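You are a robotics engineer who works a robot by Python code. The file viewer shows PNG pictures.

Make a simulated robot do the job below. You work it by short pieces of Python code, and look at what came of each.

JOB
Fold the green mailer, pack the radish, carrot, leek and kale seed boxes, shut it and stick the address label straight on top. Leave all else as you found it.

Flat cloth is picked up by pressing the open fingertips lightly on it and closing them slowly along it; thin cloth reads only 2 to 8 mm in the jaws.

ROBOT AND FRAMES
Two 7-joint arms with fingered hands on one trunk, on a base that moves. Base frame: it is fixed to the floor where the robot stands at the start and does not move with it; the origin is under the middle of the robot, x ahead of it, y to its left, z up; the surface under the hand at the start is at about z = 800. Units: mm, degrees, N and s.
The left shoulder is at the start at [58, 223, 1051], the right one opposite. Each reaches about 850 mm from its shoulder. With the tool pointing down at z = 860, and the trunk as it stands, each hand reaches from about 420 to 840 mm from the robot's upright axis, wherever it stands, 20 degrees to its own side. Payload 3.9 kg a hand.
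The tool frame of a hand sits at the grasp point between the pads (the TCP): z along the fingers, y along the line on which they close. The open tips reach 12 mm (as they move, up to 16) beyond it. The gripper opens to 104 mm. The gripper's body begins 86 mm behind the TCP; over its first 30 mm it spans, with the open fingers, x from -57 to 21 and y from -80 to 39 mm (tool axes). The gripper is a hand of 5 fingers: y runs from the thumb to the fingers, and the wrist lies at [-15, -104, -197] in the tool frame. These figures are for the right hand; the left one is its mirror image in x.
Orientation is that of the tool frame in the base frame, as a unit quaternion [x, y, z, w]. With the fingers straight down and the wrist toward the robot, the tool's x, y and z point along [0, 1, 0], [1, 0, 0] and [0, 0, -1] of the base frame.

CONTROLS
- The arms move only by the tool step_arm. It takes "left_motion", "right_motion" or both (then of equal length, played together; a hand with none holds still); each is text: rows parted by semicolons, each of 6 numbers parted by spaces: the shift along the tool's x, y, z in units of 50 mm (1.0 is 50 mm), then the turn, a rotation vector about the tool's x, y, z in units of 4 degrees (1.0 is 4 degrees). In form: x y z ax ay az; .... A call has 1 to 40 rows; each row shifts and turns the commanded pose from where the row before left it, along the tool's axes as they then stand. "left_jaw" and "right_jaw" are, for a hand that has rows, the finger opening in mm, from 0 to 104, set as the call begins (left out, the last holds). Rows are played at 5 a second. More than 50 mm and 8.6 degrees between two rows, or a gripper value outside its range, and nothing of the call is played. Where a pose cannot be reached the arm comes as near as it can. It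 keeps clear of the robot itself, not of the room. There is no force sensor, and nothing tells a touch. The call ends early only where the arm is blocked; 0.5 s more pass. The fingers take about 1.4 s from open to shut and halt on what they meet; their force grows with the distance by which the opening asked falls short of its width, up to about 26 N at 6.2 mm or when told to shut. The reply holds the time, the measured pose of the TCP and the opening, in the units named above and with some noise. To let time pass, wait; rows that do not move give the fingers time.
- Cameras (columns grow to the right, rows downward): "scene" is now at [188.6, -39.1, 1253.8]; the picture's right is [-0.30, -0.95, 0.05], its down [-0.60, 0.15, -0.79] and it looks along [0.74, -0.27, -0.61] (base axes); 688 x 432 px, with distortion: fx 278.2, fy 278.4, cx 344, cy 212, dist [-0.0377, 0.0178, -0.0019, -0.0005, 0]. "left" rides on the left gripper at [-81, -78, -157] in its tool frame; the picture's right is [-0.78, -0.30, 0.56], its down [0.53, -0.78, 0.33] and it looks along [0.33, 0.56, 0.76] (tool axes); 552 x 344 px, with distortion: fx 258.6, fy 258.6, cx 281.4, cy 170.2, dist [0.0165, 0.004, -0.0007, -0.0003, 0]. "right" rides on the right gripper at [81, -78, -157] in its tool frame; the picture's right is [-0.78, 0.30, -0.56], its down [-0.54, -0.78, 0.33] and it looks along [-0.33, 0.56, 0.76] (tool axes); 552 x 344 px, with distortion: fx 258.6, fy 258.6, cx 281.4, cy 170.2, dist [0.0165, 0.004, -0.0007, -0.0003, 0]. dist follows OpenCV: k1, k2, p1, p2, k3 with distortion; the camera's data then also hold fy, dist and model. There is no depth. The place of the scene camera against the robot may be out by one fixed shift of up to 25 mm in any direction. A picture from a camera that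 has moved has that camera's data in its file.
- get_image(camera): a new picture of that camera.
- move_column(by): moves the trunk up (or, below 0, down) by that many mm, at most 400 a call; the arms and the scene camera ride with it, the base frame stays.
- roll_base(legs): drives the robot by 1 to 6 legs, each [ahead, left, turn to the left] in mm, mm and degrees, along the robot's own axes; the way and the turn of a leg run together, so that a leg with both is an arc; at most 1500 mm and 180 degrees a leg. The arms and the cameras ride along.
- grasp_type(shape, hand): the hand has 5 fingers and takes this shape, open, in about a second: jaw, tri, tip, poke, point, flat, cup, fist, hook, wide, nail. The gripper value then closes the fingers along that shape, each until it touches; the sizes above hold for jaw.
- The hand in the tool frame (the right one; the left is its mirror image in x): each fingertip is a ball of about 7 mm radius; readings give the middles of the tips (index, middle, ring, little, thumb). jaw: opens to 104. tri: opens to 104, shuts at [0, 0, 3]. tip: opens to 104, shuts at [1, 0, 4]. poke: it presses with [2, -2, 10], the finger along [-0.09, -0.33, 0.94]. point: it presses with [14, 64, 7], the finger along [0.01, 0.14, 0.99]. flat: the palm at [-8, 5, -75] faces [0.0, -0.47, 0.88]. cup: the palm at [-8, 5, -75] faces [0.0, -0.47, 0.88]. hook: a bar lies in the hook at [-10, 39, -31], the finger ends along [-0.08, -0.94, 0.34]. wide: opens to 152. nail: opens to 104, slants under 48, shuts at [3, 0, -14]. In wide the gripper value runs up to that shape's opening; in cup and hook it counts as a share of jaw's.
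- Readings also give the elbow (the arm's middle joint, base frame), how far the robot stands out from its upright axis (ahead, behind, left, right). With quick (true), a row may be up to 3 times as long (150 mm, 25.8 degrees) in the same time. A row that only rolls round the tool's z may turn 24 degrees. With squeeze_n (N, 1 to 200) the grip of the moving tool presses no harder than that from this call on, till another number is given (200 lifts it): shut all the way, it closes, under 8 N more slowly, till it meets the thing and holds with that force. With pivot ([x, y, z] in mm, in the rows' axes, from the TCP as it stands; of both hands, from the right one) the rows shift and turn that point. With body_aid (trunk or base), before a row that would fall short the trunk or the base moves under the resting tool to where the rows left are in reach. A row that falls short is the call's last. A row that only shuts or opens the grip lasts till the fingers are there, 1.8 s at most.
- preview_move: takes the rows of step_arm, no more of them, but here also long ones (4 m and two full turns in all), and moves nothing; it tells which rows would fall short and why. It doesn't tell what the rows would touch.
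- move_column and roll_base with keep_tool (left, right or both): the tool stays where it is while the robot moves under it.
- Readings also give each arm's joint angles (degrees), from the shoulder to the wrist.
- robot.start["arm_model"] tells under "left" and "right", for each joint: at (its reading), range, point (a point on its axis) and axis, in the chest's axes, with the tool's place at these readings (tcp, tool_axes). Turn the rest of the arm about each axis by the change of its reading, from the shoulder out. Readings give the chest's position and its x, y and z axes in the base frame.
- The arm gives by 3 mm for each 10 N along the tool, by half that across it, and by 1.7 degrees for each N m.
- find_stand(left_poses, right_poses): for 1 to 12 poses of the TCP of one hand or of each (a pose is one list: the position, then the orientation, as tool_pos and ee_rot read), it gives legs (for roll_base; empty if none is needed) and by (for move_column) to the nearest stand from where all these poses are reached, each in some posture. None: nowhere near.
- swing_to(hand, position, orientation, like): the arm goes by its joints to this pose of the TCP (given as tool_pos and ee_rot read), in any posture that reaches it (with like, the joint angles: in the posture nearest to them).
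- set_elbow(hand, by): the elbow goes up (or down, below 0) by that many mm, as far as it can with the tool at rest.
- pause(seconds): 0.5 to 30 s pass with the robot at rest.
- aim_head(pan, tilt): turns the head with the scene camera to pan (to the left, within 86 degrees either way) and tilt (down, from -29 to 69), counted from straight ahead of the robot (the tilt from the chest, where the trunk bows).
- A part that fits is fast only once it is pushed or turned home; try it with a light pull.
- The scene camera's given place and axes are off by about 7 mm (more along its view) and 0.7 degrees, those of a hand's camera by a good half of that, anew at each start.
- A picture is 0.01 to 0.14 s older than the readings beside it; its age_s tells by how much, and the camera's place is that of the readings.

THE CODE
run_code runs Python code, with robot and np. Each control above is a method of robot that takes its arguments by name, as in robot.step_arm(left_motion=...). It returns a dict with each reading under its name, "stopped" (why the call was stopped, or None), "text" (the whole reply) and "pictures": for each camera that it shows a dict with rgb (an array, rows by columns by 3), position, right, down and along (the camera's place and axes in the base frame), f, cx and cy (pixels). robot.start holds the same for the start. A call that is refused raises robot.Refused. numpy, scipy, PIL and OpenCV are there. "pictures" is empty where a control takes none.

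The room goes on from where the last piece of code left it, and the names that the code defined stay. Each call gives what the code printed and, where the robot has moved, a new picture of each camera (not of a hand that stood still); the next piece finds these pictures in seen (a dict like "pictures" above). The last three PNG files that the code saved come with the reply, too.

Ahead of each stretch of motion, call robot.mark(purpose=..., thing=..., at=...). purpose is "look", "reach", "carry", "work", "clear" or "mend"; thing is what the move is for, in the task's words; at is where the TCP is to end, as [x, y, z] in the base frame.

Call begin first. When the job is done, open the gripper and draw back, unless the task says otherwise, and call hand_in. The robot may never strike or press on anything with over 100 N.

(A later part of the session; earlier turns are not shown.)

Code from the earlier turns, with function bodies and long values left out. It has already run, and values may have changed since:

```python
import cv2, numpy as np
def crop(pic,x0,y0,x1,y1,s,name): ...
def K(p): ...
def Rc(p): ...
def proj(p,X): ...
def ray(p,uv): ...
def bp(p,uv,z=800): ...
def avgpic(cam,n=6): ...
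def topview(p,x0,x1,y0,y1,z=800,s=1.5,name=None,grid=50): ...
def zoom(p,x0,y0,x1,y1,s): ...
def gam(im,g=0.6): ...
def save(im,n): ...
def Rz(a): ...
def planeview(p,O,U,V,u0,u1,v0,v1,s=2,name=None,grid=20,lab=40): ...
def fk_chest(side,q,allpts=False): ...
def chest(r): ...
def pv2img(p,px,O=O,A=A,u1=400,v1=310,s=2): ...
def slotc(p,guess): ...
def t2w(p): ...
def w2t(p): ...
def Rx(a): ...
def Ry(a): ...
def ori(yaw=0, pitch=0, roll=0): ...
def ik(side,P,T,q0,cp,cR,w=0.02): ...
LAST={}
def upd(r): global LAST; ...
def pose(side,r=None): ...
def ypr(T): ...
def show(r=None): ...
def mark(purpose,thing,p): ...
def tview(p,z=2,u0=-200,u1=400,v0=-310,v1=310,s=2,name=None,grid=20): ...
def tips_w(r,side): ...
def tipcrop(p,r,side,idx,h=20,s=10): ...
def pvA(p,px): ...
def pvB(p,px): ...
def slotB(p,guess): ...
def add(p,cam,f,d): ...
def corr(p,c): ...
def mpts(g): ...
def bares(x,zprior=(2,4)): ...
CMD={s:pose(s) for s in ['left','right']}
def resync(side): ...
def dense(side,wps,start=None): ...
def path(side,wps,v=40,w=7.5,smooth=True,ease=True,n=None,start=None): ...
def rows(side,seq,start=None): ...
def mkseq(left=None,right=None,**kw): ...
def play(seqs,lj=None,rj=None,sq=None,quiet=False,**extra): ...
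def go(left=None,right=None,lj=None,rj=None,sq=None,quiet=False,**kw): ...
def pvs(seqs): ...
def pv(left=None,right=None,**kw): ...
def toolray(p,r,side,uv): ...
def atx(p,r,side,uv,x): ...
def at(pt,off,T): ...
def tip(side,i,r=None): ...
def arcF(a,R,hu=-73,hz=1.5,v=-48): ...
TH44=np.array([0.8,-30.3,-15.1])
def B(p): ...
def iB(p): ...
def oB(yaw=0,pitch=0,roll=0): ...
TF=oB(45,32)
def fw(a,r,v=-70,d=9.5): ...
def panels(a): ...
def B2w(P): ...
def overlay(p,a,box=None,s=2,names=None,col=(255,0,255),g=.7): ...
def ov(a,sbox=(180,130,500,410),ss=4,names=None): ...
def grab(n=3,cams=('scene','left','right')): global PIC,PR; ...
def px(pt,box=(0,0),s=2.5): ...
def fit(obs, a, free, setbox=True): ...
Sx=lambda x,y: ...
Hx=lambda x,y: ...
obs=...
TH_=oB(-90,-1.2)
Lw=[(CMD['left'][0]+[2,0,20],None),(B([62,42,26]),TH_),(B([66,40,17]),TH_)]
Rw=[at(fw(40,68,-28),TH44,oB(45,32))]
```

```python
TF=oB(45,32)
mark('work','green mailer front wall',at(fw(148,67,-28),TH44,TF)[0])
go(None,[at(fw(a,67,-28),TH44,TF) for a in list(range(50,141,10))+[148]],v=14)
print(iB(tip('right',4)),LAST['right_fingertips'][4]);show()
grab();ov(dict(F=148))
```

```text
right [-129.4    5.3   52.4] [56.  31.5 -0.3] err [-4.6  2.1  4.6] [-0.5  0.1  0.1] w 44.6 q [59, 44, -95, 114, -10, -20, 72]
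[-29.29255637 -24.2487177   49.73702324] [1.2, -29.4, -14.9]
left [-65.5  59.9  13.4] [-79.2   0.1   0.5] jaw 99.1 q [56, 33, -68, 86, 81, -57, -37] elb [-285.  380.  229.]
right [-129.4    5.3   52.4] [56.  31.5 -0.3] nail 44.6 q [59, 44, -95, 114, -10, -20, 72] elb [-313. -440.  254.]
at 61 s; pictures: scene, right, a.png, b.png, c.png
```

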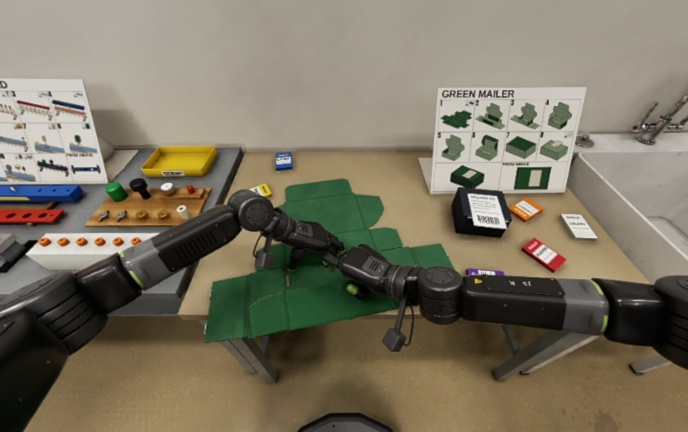

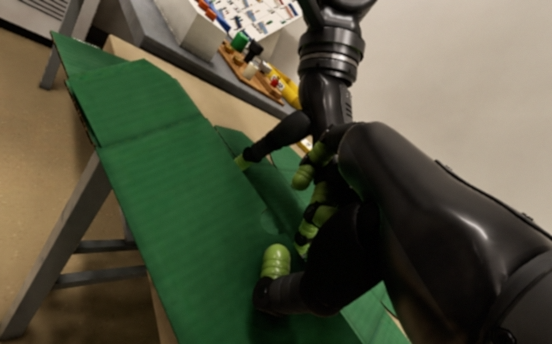

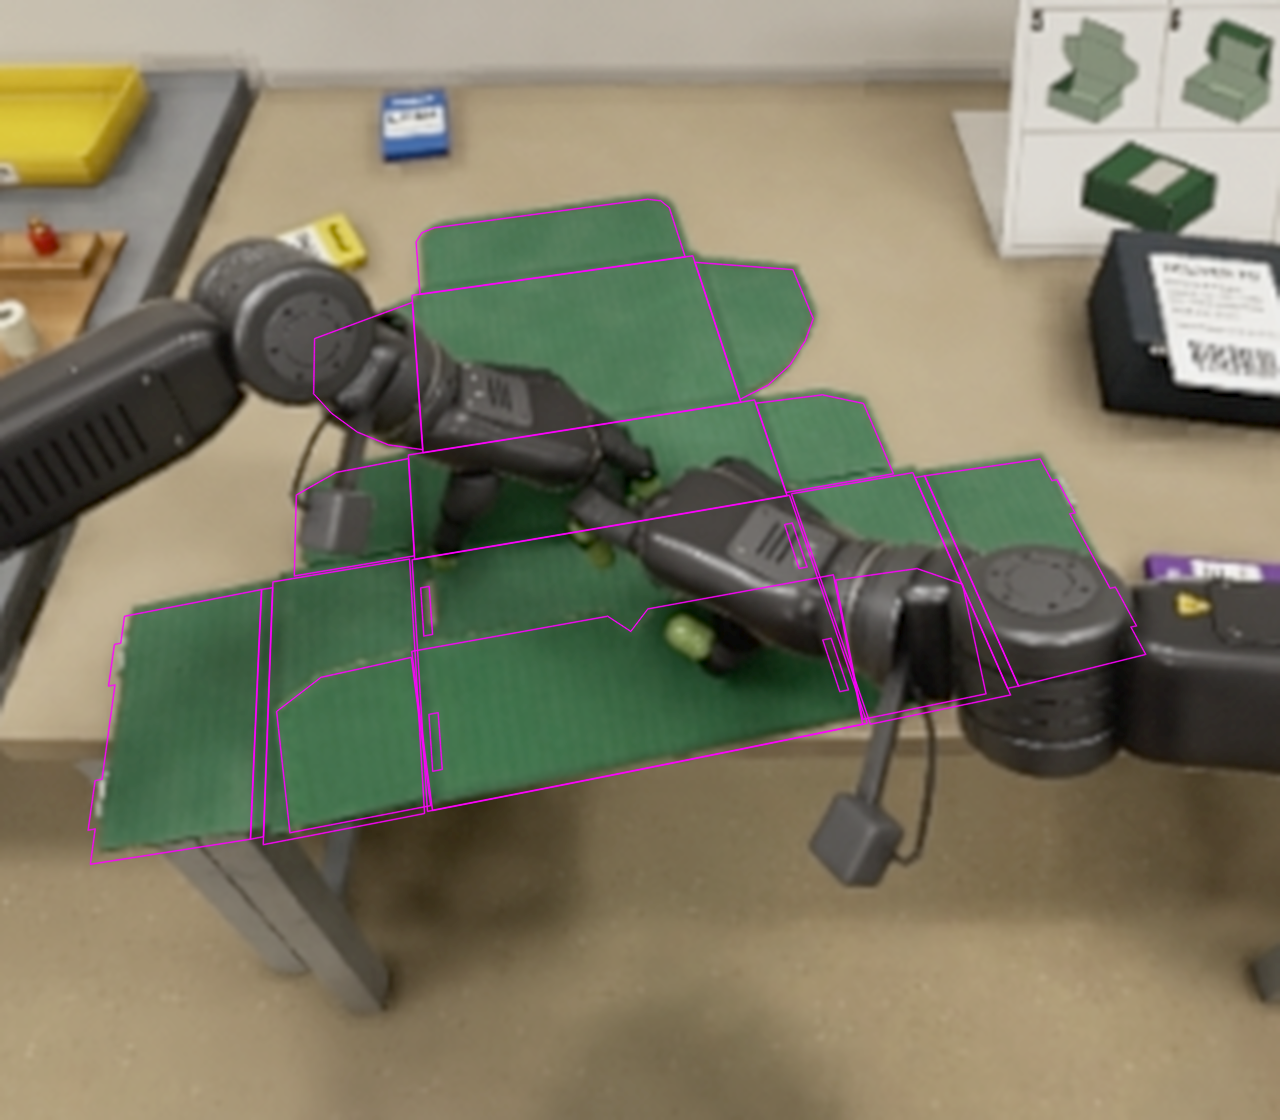

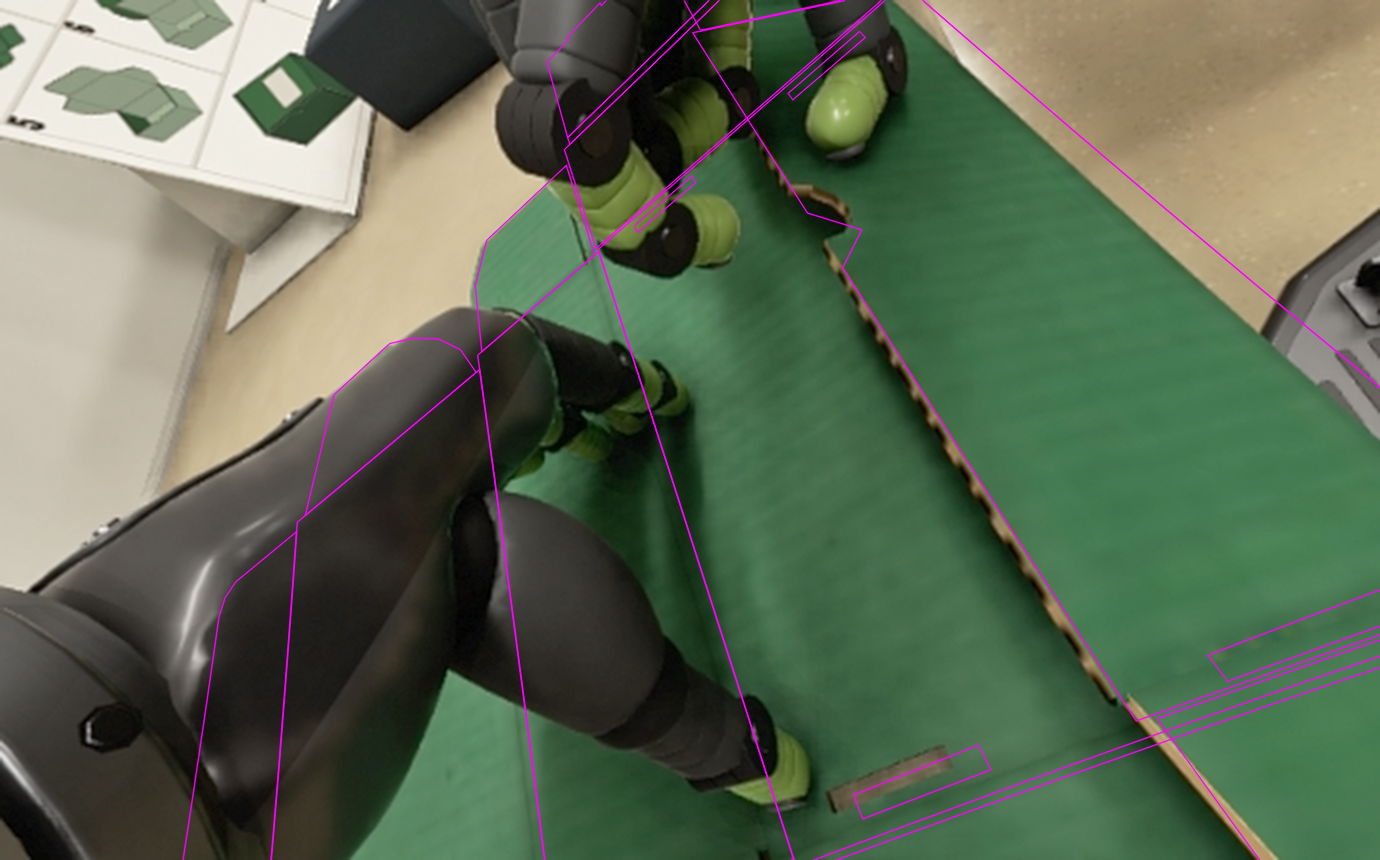

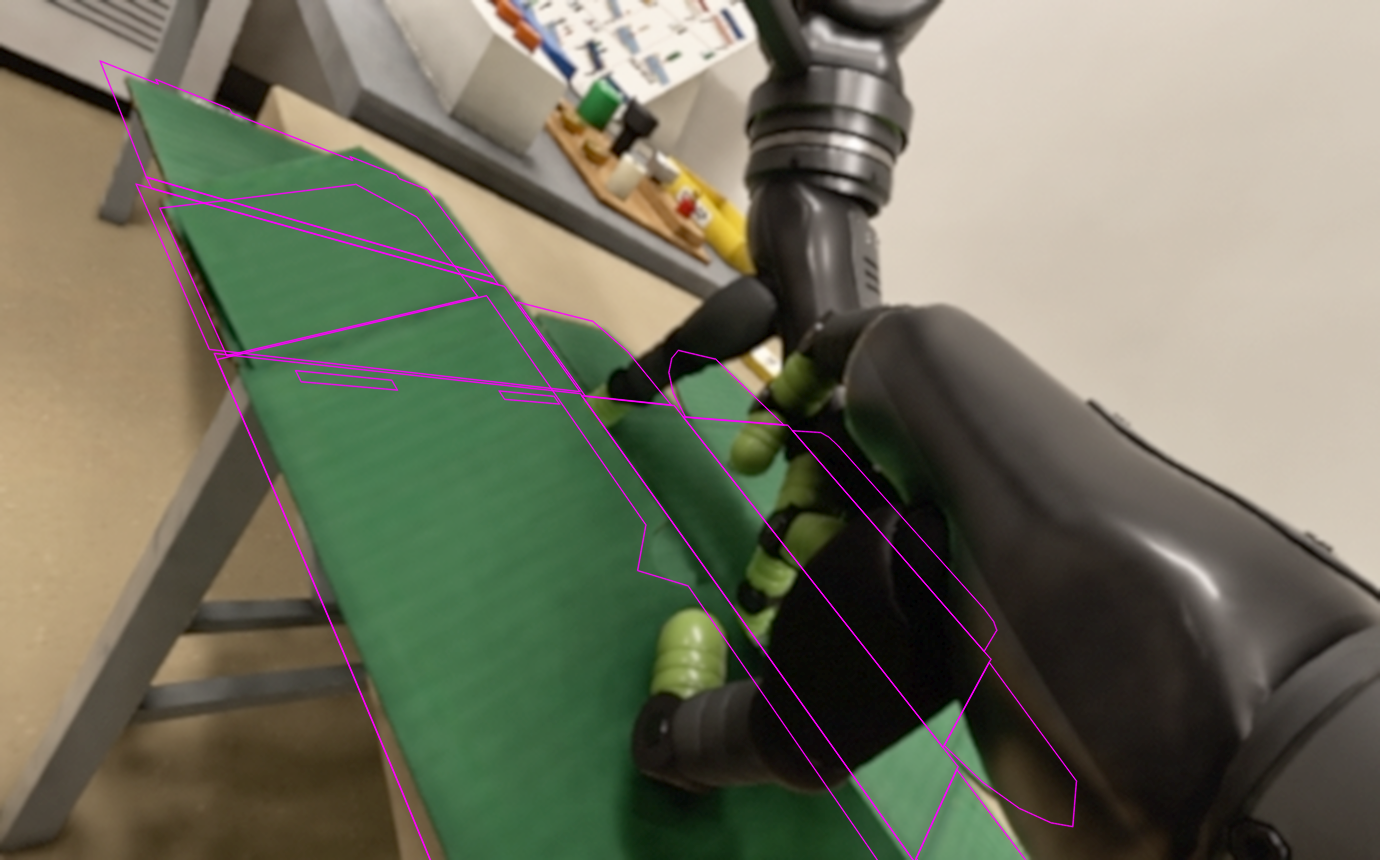

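```python
obs=[('scene','Ir',(70.6,-285.5),Sx(1043,458)),('scene','Il',(-70.6,285.5),Sx(101,849)),('scene','Il',(70.6,285.5),Sx(131,608)),
('scene','fr',(276,-178),Sx(797,268)),('left','base',(40,111.5),Hx(891,779)),('left','F',(-157,115.4),Hx(1117,703)),('left','F',(-157,11),Hx(825,245)),('scene','eFl',(-139,187),Sx(283,688))]
ANGS=fit(obs,dict(F=140),['u','v','a','F'])
print(iB(tip('right',4)))
TF=oB(45,32)
mark('clear','green mailer front wall',at(fw(64,67,-28),TH44,TF)[0])
go(None,[at(fw(a,67,-28),TH44,TF) for a in (130,115,100,85,72,64)],v=18)
print(iB(tip('right',4)),LAST['right_fingertips'][4]);show()
grab();ov(dict(F=75))
```

```text
{'u': -119.3, 'v': 6.4, 'a': 10.3, 'F': 141.8} res [-0.2 -1.  -1.2  0.1 -0.1 -0.8 -0.1 -0.7 -0.  -0.7 -0.3  0.3  0.3 -0.3 -1.2  3.3]
[-34.02619358 -21.85318856  49.73702324]
right [-207.1  -14.4   60.4] [55.3 31.6 -0.3] err [0.7 0.1 0.1] [-0.5  0.  -0.2] w 44.6 q [52, 51, -96, 129, -19, -29, 74]
[-114.03889394  -27.38694392   57.98101568] [0.8, -29.3, -15.2]
left [-64.6  57.9  13.7] [-79.2   0.4   0.5] jaw 99.1 q [56, 33, -68, 86, 82, -57, -38] elb [-285.  380.  229.]
right [-207.1  -14.4   60.4] [55.3 31.6 -0.3] nail 44.6 q [52, 51, -96, 129, -19, -29, 74] elb [-355. -471.  245.]
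at 63 s; pictures: scene, right, a.png, b.png, c.png
```

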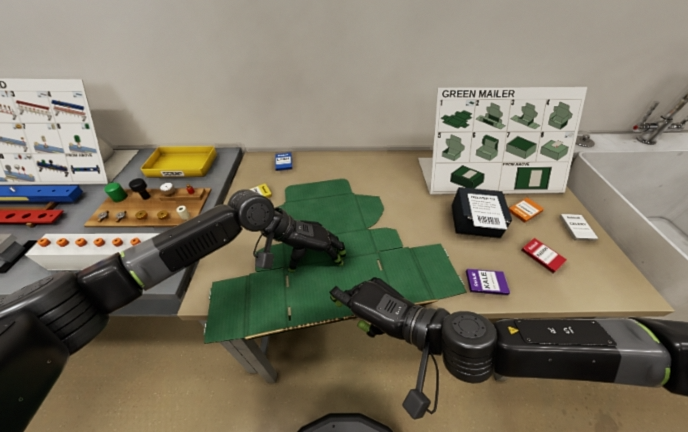

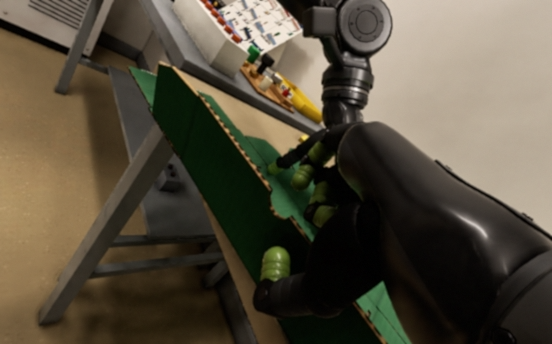

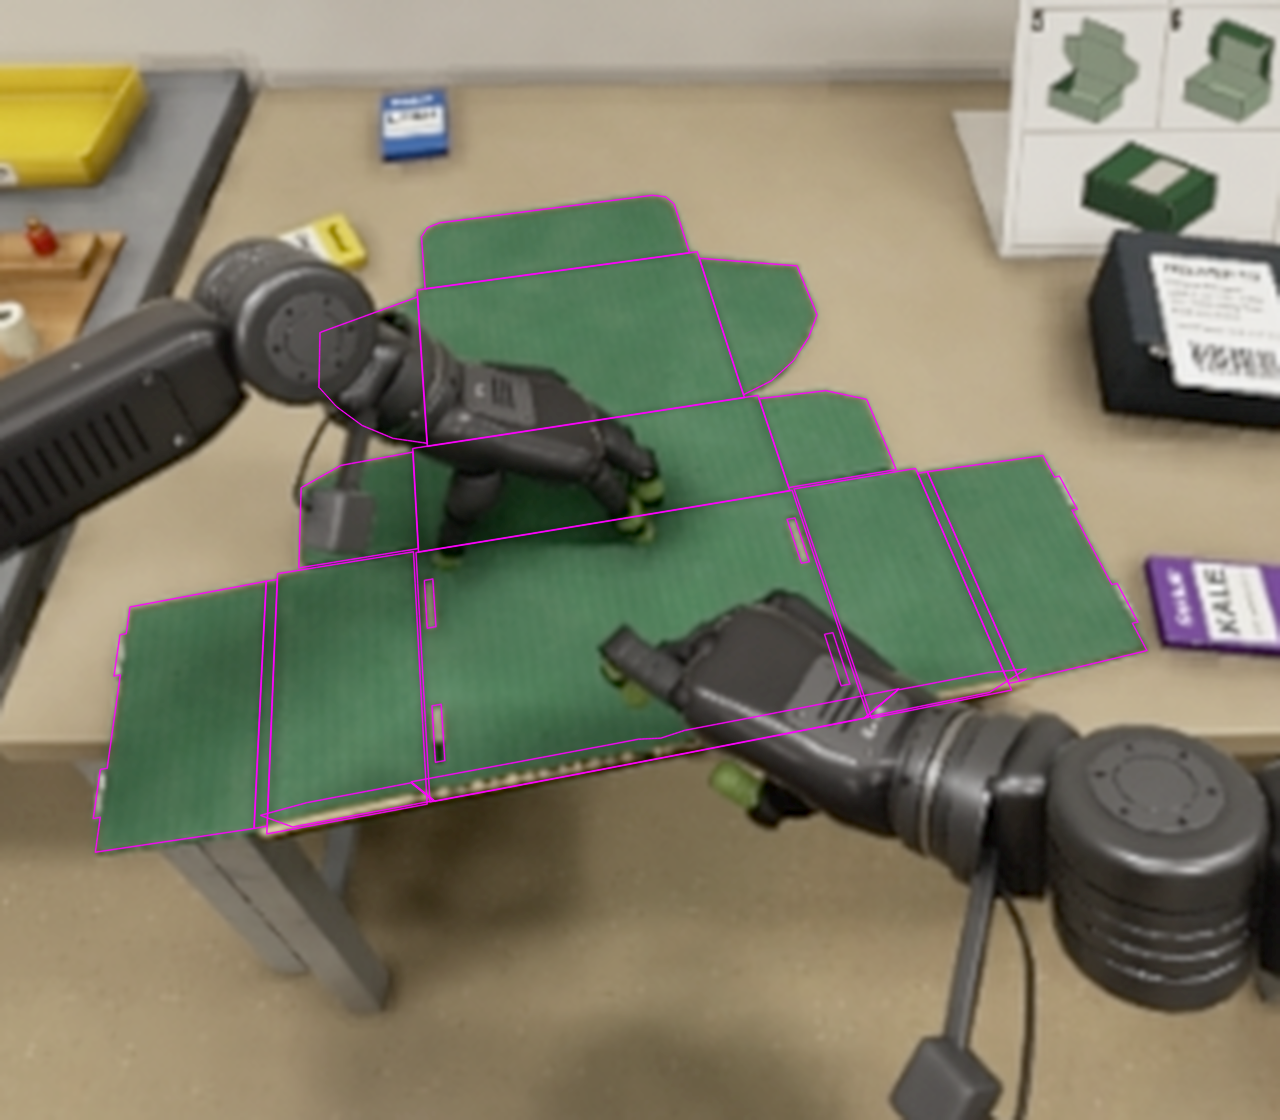

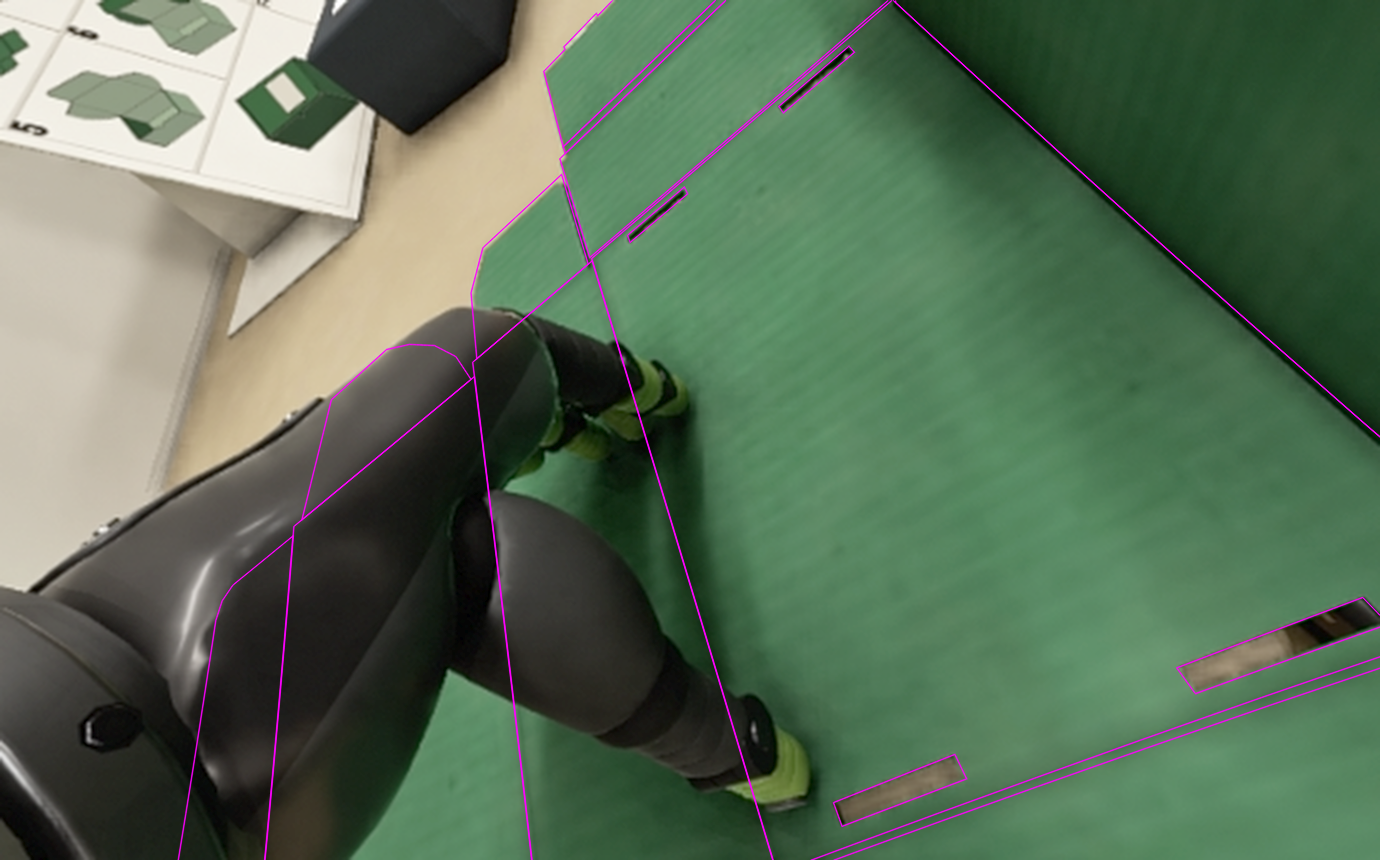

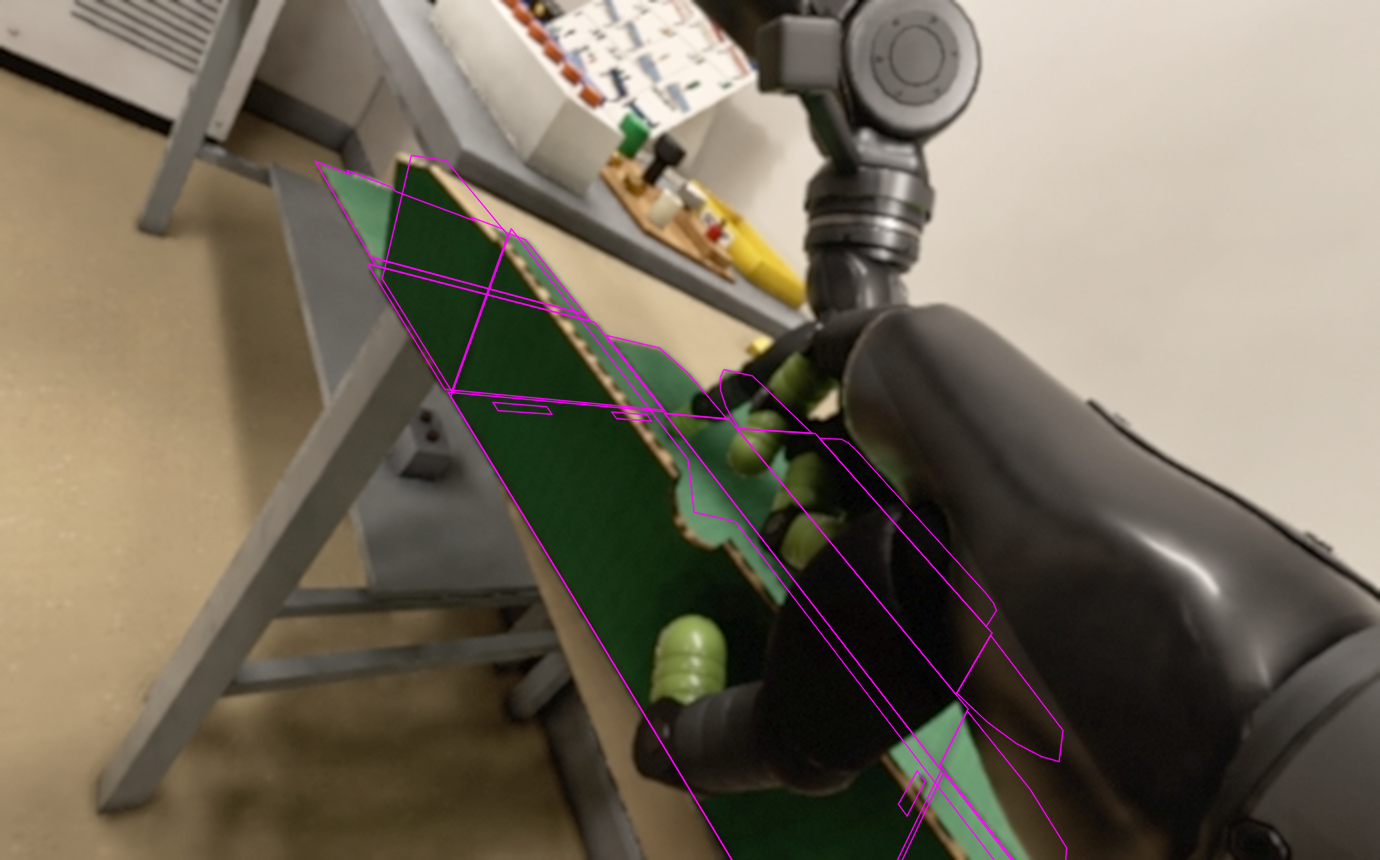

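```python
def arcw(alist,r=66,v=-28,yaw=45,TH=TH44): return [at(fw(a,r,v),TH,oB(yaw,32)) for a in alist]
pv(None,arcw(range(70,181,10)),v=14)
pv(None,arcw(range(70,151,10)),v=14)
print(iB(tip('left',0)),iB(tip('left',1)),iB(pose('left')[0]))
```

```text
12 rows: every row is in reach
right fingertips at the last pose, as now bent (base frame): [[539.0, -33.0, 841.0], [509.0, -68.0, 851.0], [514.0, -85.0, 857.0], [517.0, -97.0, 862.0], [499.0, -63.0, 810.0]]
9 rows: every row is in reach
right fingertips at the last pose, as now bent (base frame): [[526.0, -31.0, 872.0], [496.0, -66.0, 883.0], [500.0, -83.0, 888.0], [504.0, -95.0, 894.0], [486.0, -62.0, 842.0]]
[ 57.38864717 -17.62618124  11.18655199] [ 74.21328688 -19.19851239   9.94185382] [62.98679445 40.94184183 13.7       ]
at 63 s; pictures: scene
```

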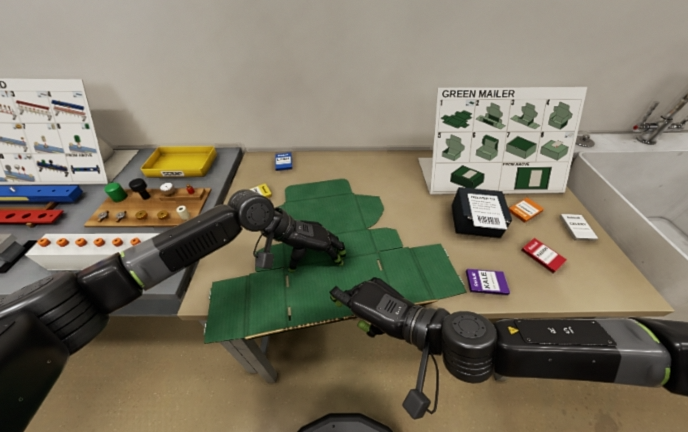

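```python
al=list(range(70,171,10))+[177]
W=[at(fw(a,np.interp(a,[70,125,177],[67,67,58]),-28),TH44,oB(np.interp(a,[70,130],[45,62]),32)) for a in al]
mark('work','green mailer front wall',W[-1][0])
go(None,W,v=14)
print(iB(tip('right',4)),LAST['right_fingertips'][4]);show()
grab();ov(dict(F=175))
```

```text
STOPPED: stopped in row 11 (right hand): the arm was blocked; the commanded pose is now the measured one
clock: 66.0
left_tool_pos: [584.0, -3.0, 813.9]
left_ee_rot: [0.998, -0.059, 0.004, 0.006]
left_grip_width: 102.8
left_shape: jaw
left_fingertips: [[-6.1, 58.5, 2.9], [10.0, 55.0, 3.9], [28.1, 58.6, 1.6], [42.7, 55.7, -18.5], [0.6, -59.1, 1.8]]
left_joint angles: [55.4, 32.8, -67.6, 86.3, 81.6, -57.1, -37.5]
left_elbow: [472.8, 369.4, 1025.9]
right_tool_pos: [506.6, -36.0, 847.1]
right_ee_rot: [0.3, 0.919, 0.245, 0.077]
right_grip_width: 46.5
right_shape: nail
right_fingertips: [[0.7, 29.6, -13.5], [-9.2, -3.0, -46.9], [-24.4, -7.1, -54.6], [-36.7, -8.2, -62.2], [-3.7, -30.5, -14.0]]
right_joint angles: [71.9, 41.1, -106.6, 104.1, -5.3, 1.9, 71.3]
right_elbow: [225.1, -401.6, 1094.3]
right joints allow a turn about the tool's z of: [170.0, -270.0]
trunk travel left (down, up): [-306.0, 85.0]
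robot x, y, heading: [108.0, 81.6, -18.0]
stands out: [542.0, 364.0, 463.0, 496.0]
chest position: [91.4, 88.1, 1190.8]
chest axes: [[0.9497, -0.3117, -0.0293], [0.3118, 0.9502, -0.0002], [0.0279, -0.009, 0.9996]]
head pan, tilt: [-0.1, 44.0]
stopped in row 11 (right hand): the arm was blocked; the commanded pose is now the measured one
Traceback (most recent call last):
  File "code39", line 5, in <module>
    go(None,W,v=14)
    ~~^^^^^^^^^^^^^
  File "code11", line 50, in go
    def go(left=None,right=None,lj=None,rj=None,sq=None,quiet=False,**kw): return play(mkseq(left,right,**kw),lj,rj,sq,quiet)
                                                                                  ~~~~^^^^^^^^^^^^^^^^^^^^^^^^^^^^^^^^^^^^^^^
  File "code11", line 45, in play
    print(r['text']);raise RuntimeError('stopped')
                     ^^^^^^^^^^^^^^^^^^^^^^^^^^^^^
RuntimeError: stopped
at 66 s; pictures: scene, right, left
```

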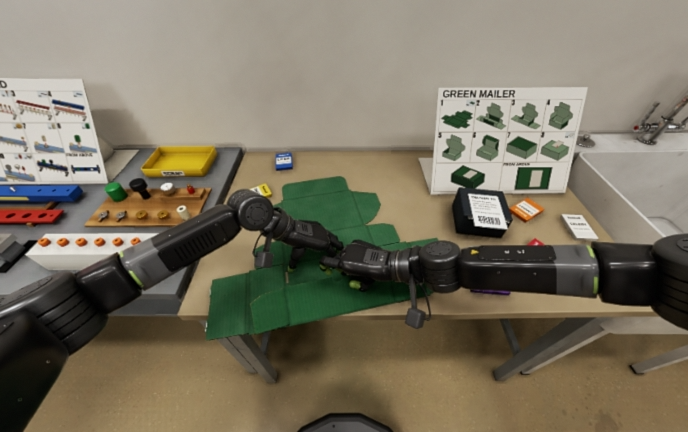

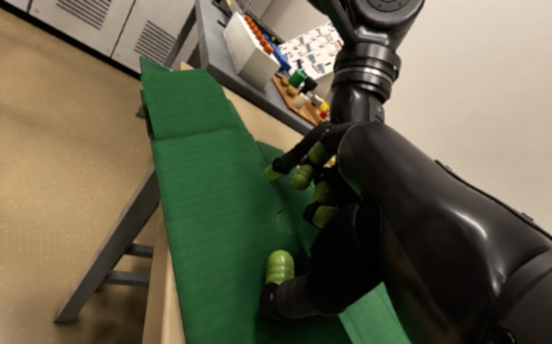

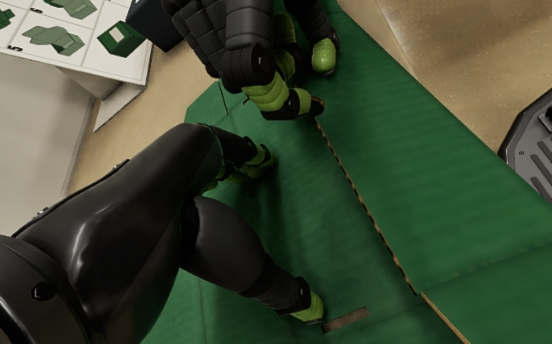

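```python
grab(2);resync('right');show();print(CMD['left'][0])
print(iB(tip('right',4)))
ov(dict(F=142))
```

```text
left [-63.2  61.1  13.9] [-78.9   0.7   0.5] jaw 102.8 q [55, 33, -68, 86, 82, -57, -38] elb [-284.  381.  226.]
right [-126.8    5.9   47.1] [71.6 29.8  0.4] nail 46.5 q [72, 41, -107, 104, -5, 2, 71] elb [-282. -428.  294.]
[-67.10849558  59.58825912   7.5       ]
[-20.15847951 -30.23182737  44.09823511]
at 66 s; pictures: a.png, b.png, c.png
```

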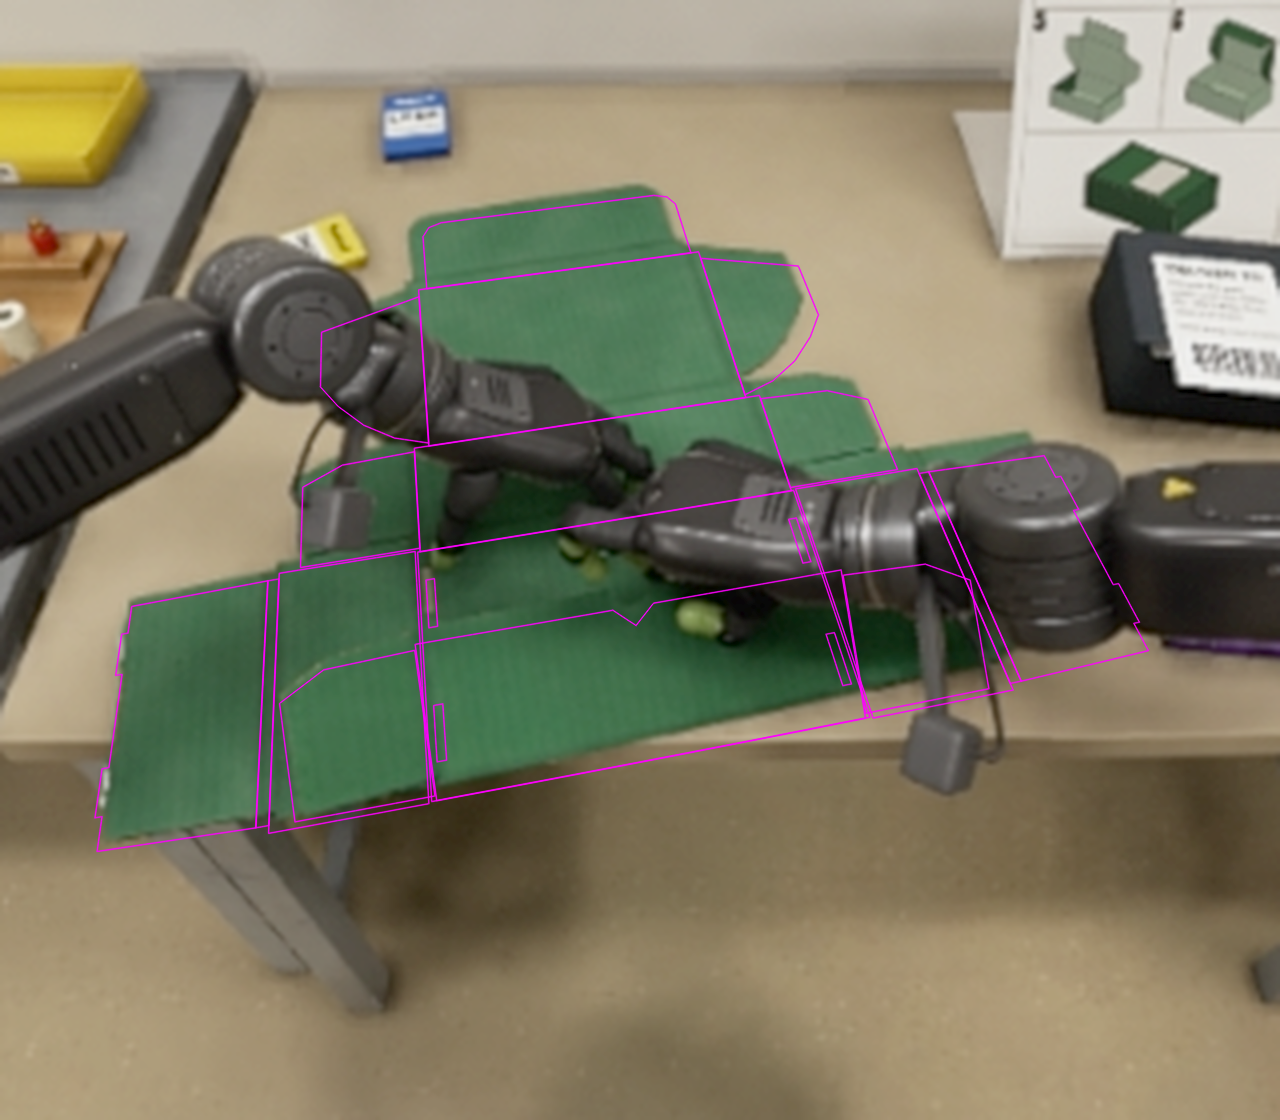

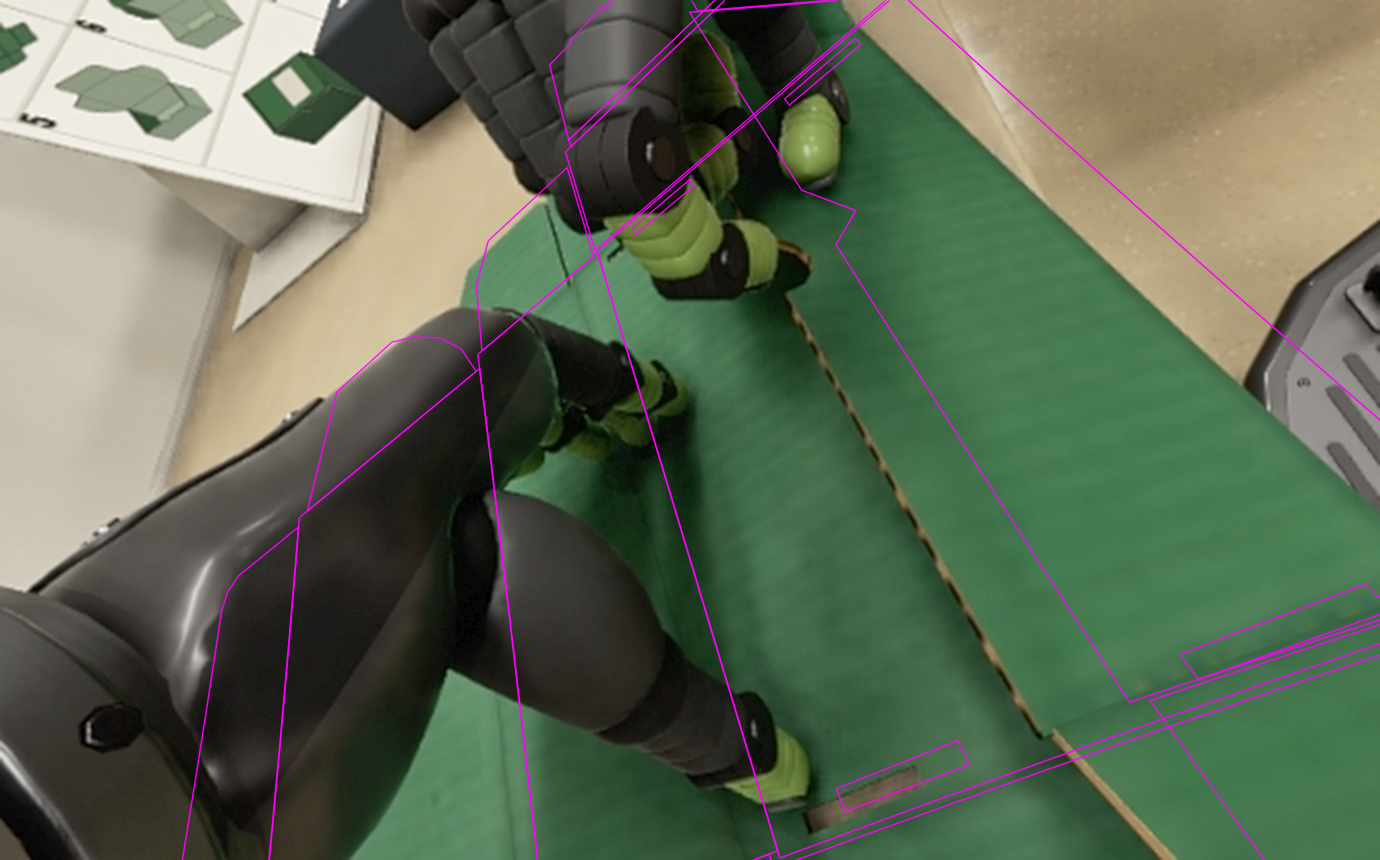

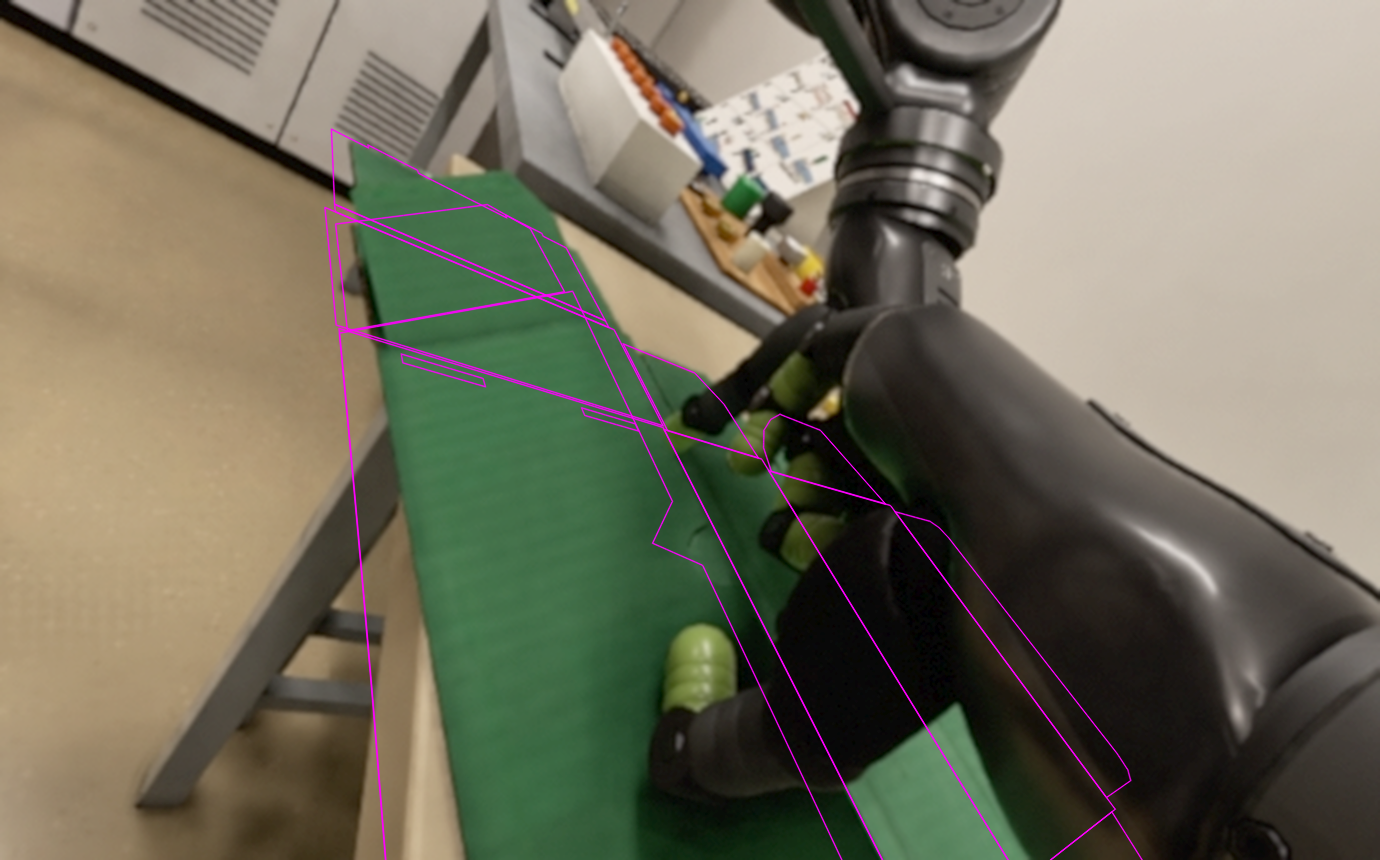

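```python
obs=[('scene','Ir',(70.6,-285.5),Sx(1028,432)),('scene','Il',(-70.6,285.5),Sx(106,839)),('scene','Il',(70.6,285.5),Sx(132,600)),
('scene','fr',(276,-178),Sx(783,253)),('left','base',(40,111.5),Hx(862,799)),('left','F',(-157,115.4),Hx(1043,738)),('left','F',(-157,11),Hx(790,298))]
ANGS=fit(obs,dict(F=140),['u','v','a','F'])
print(iB(tip('right',4)))
W=[at(fw(a,62,-33),TH44,oB(np.interp(a,[70,130],[45,58]),32)) for a in (130,115,100,85,72,64)]
mark('clear','green mailer front wall',W[-1][0])
go(None,W,v=16)
print(iB(tip('right',4)),LAST['right_fingertips'][4]);show()
grab();ov(dict(F=71))
```

```text
{'u': -106.8, 'v': 9.2, 'a': 11.7, 'F': 146.5} res [ 0.   0.2 -1.3 -0.2 -0.8 -0.6 -0.  -0.2  0.8 -0.2 -0.2  0.  -0.6 -0.2]
[-33.65917224 -30.00662884  44.09823511]
right [-191.7  -18.6   48.6] [56.6 32.5  0.1] err [-0.  -0.4 -7.2] [ 0.5 -0.2  0.1] w 45.2 q [47, 51, -89, 124, -16, -21, 68]
[-113.55894632  -32.81066385   44.60625171] [1.5, -30.5, -14.7]
left [-63.8  58.1  14. ] [-78.9   0.5   0.6] jaw 103.9 q [55, 33, -68, 87, 81, -57, -37] elb [-287.  380.  228.]
right [-191.7  -18.6   48.6] [56.6 32.5  0.1] nail 45.2 q [47, 51, -89, 124, -16, -21, 68] elb [-367. -471.  238.]
at 68 s; pictures: scene, right, a.png, b.png, c.png
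```

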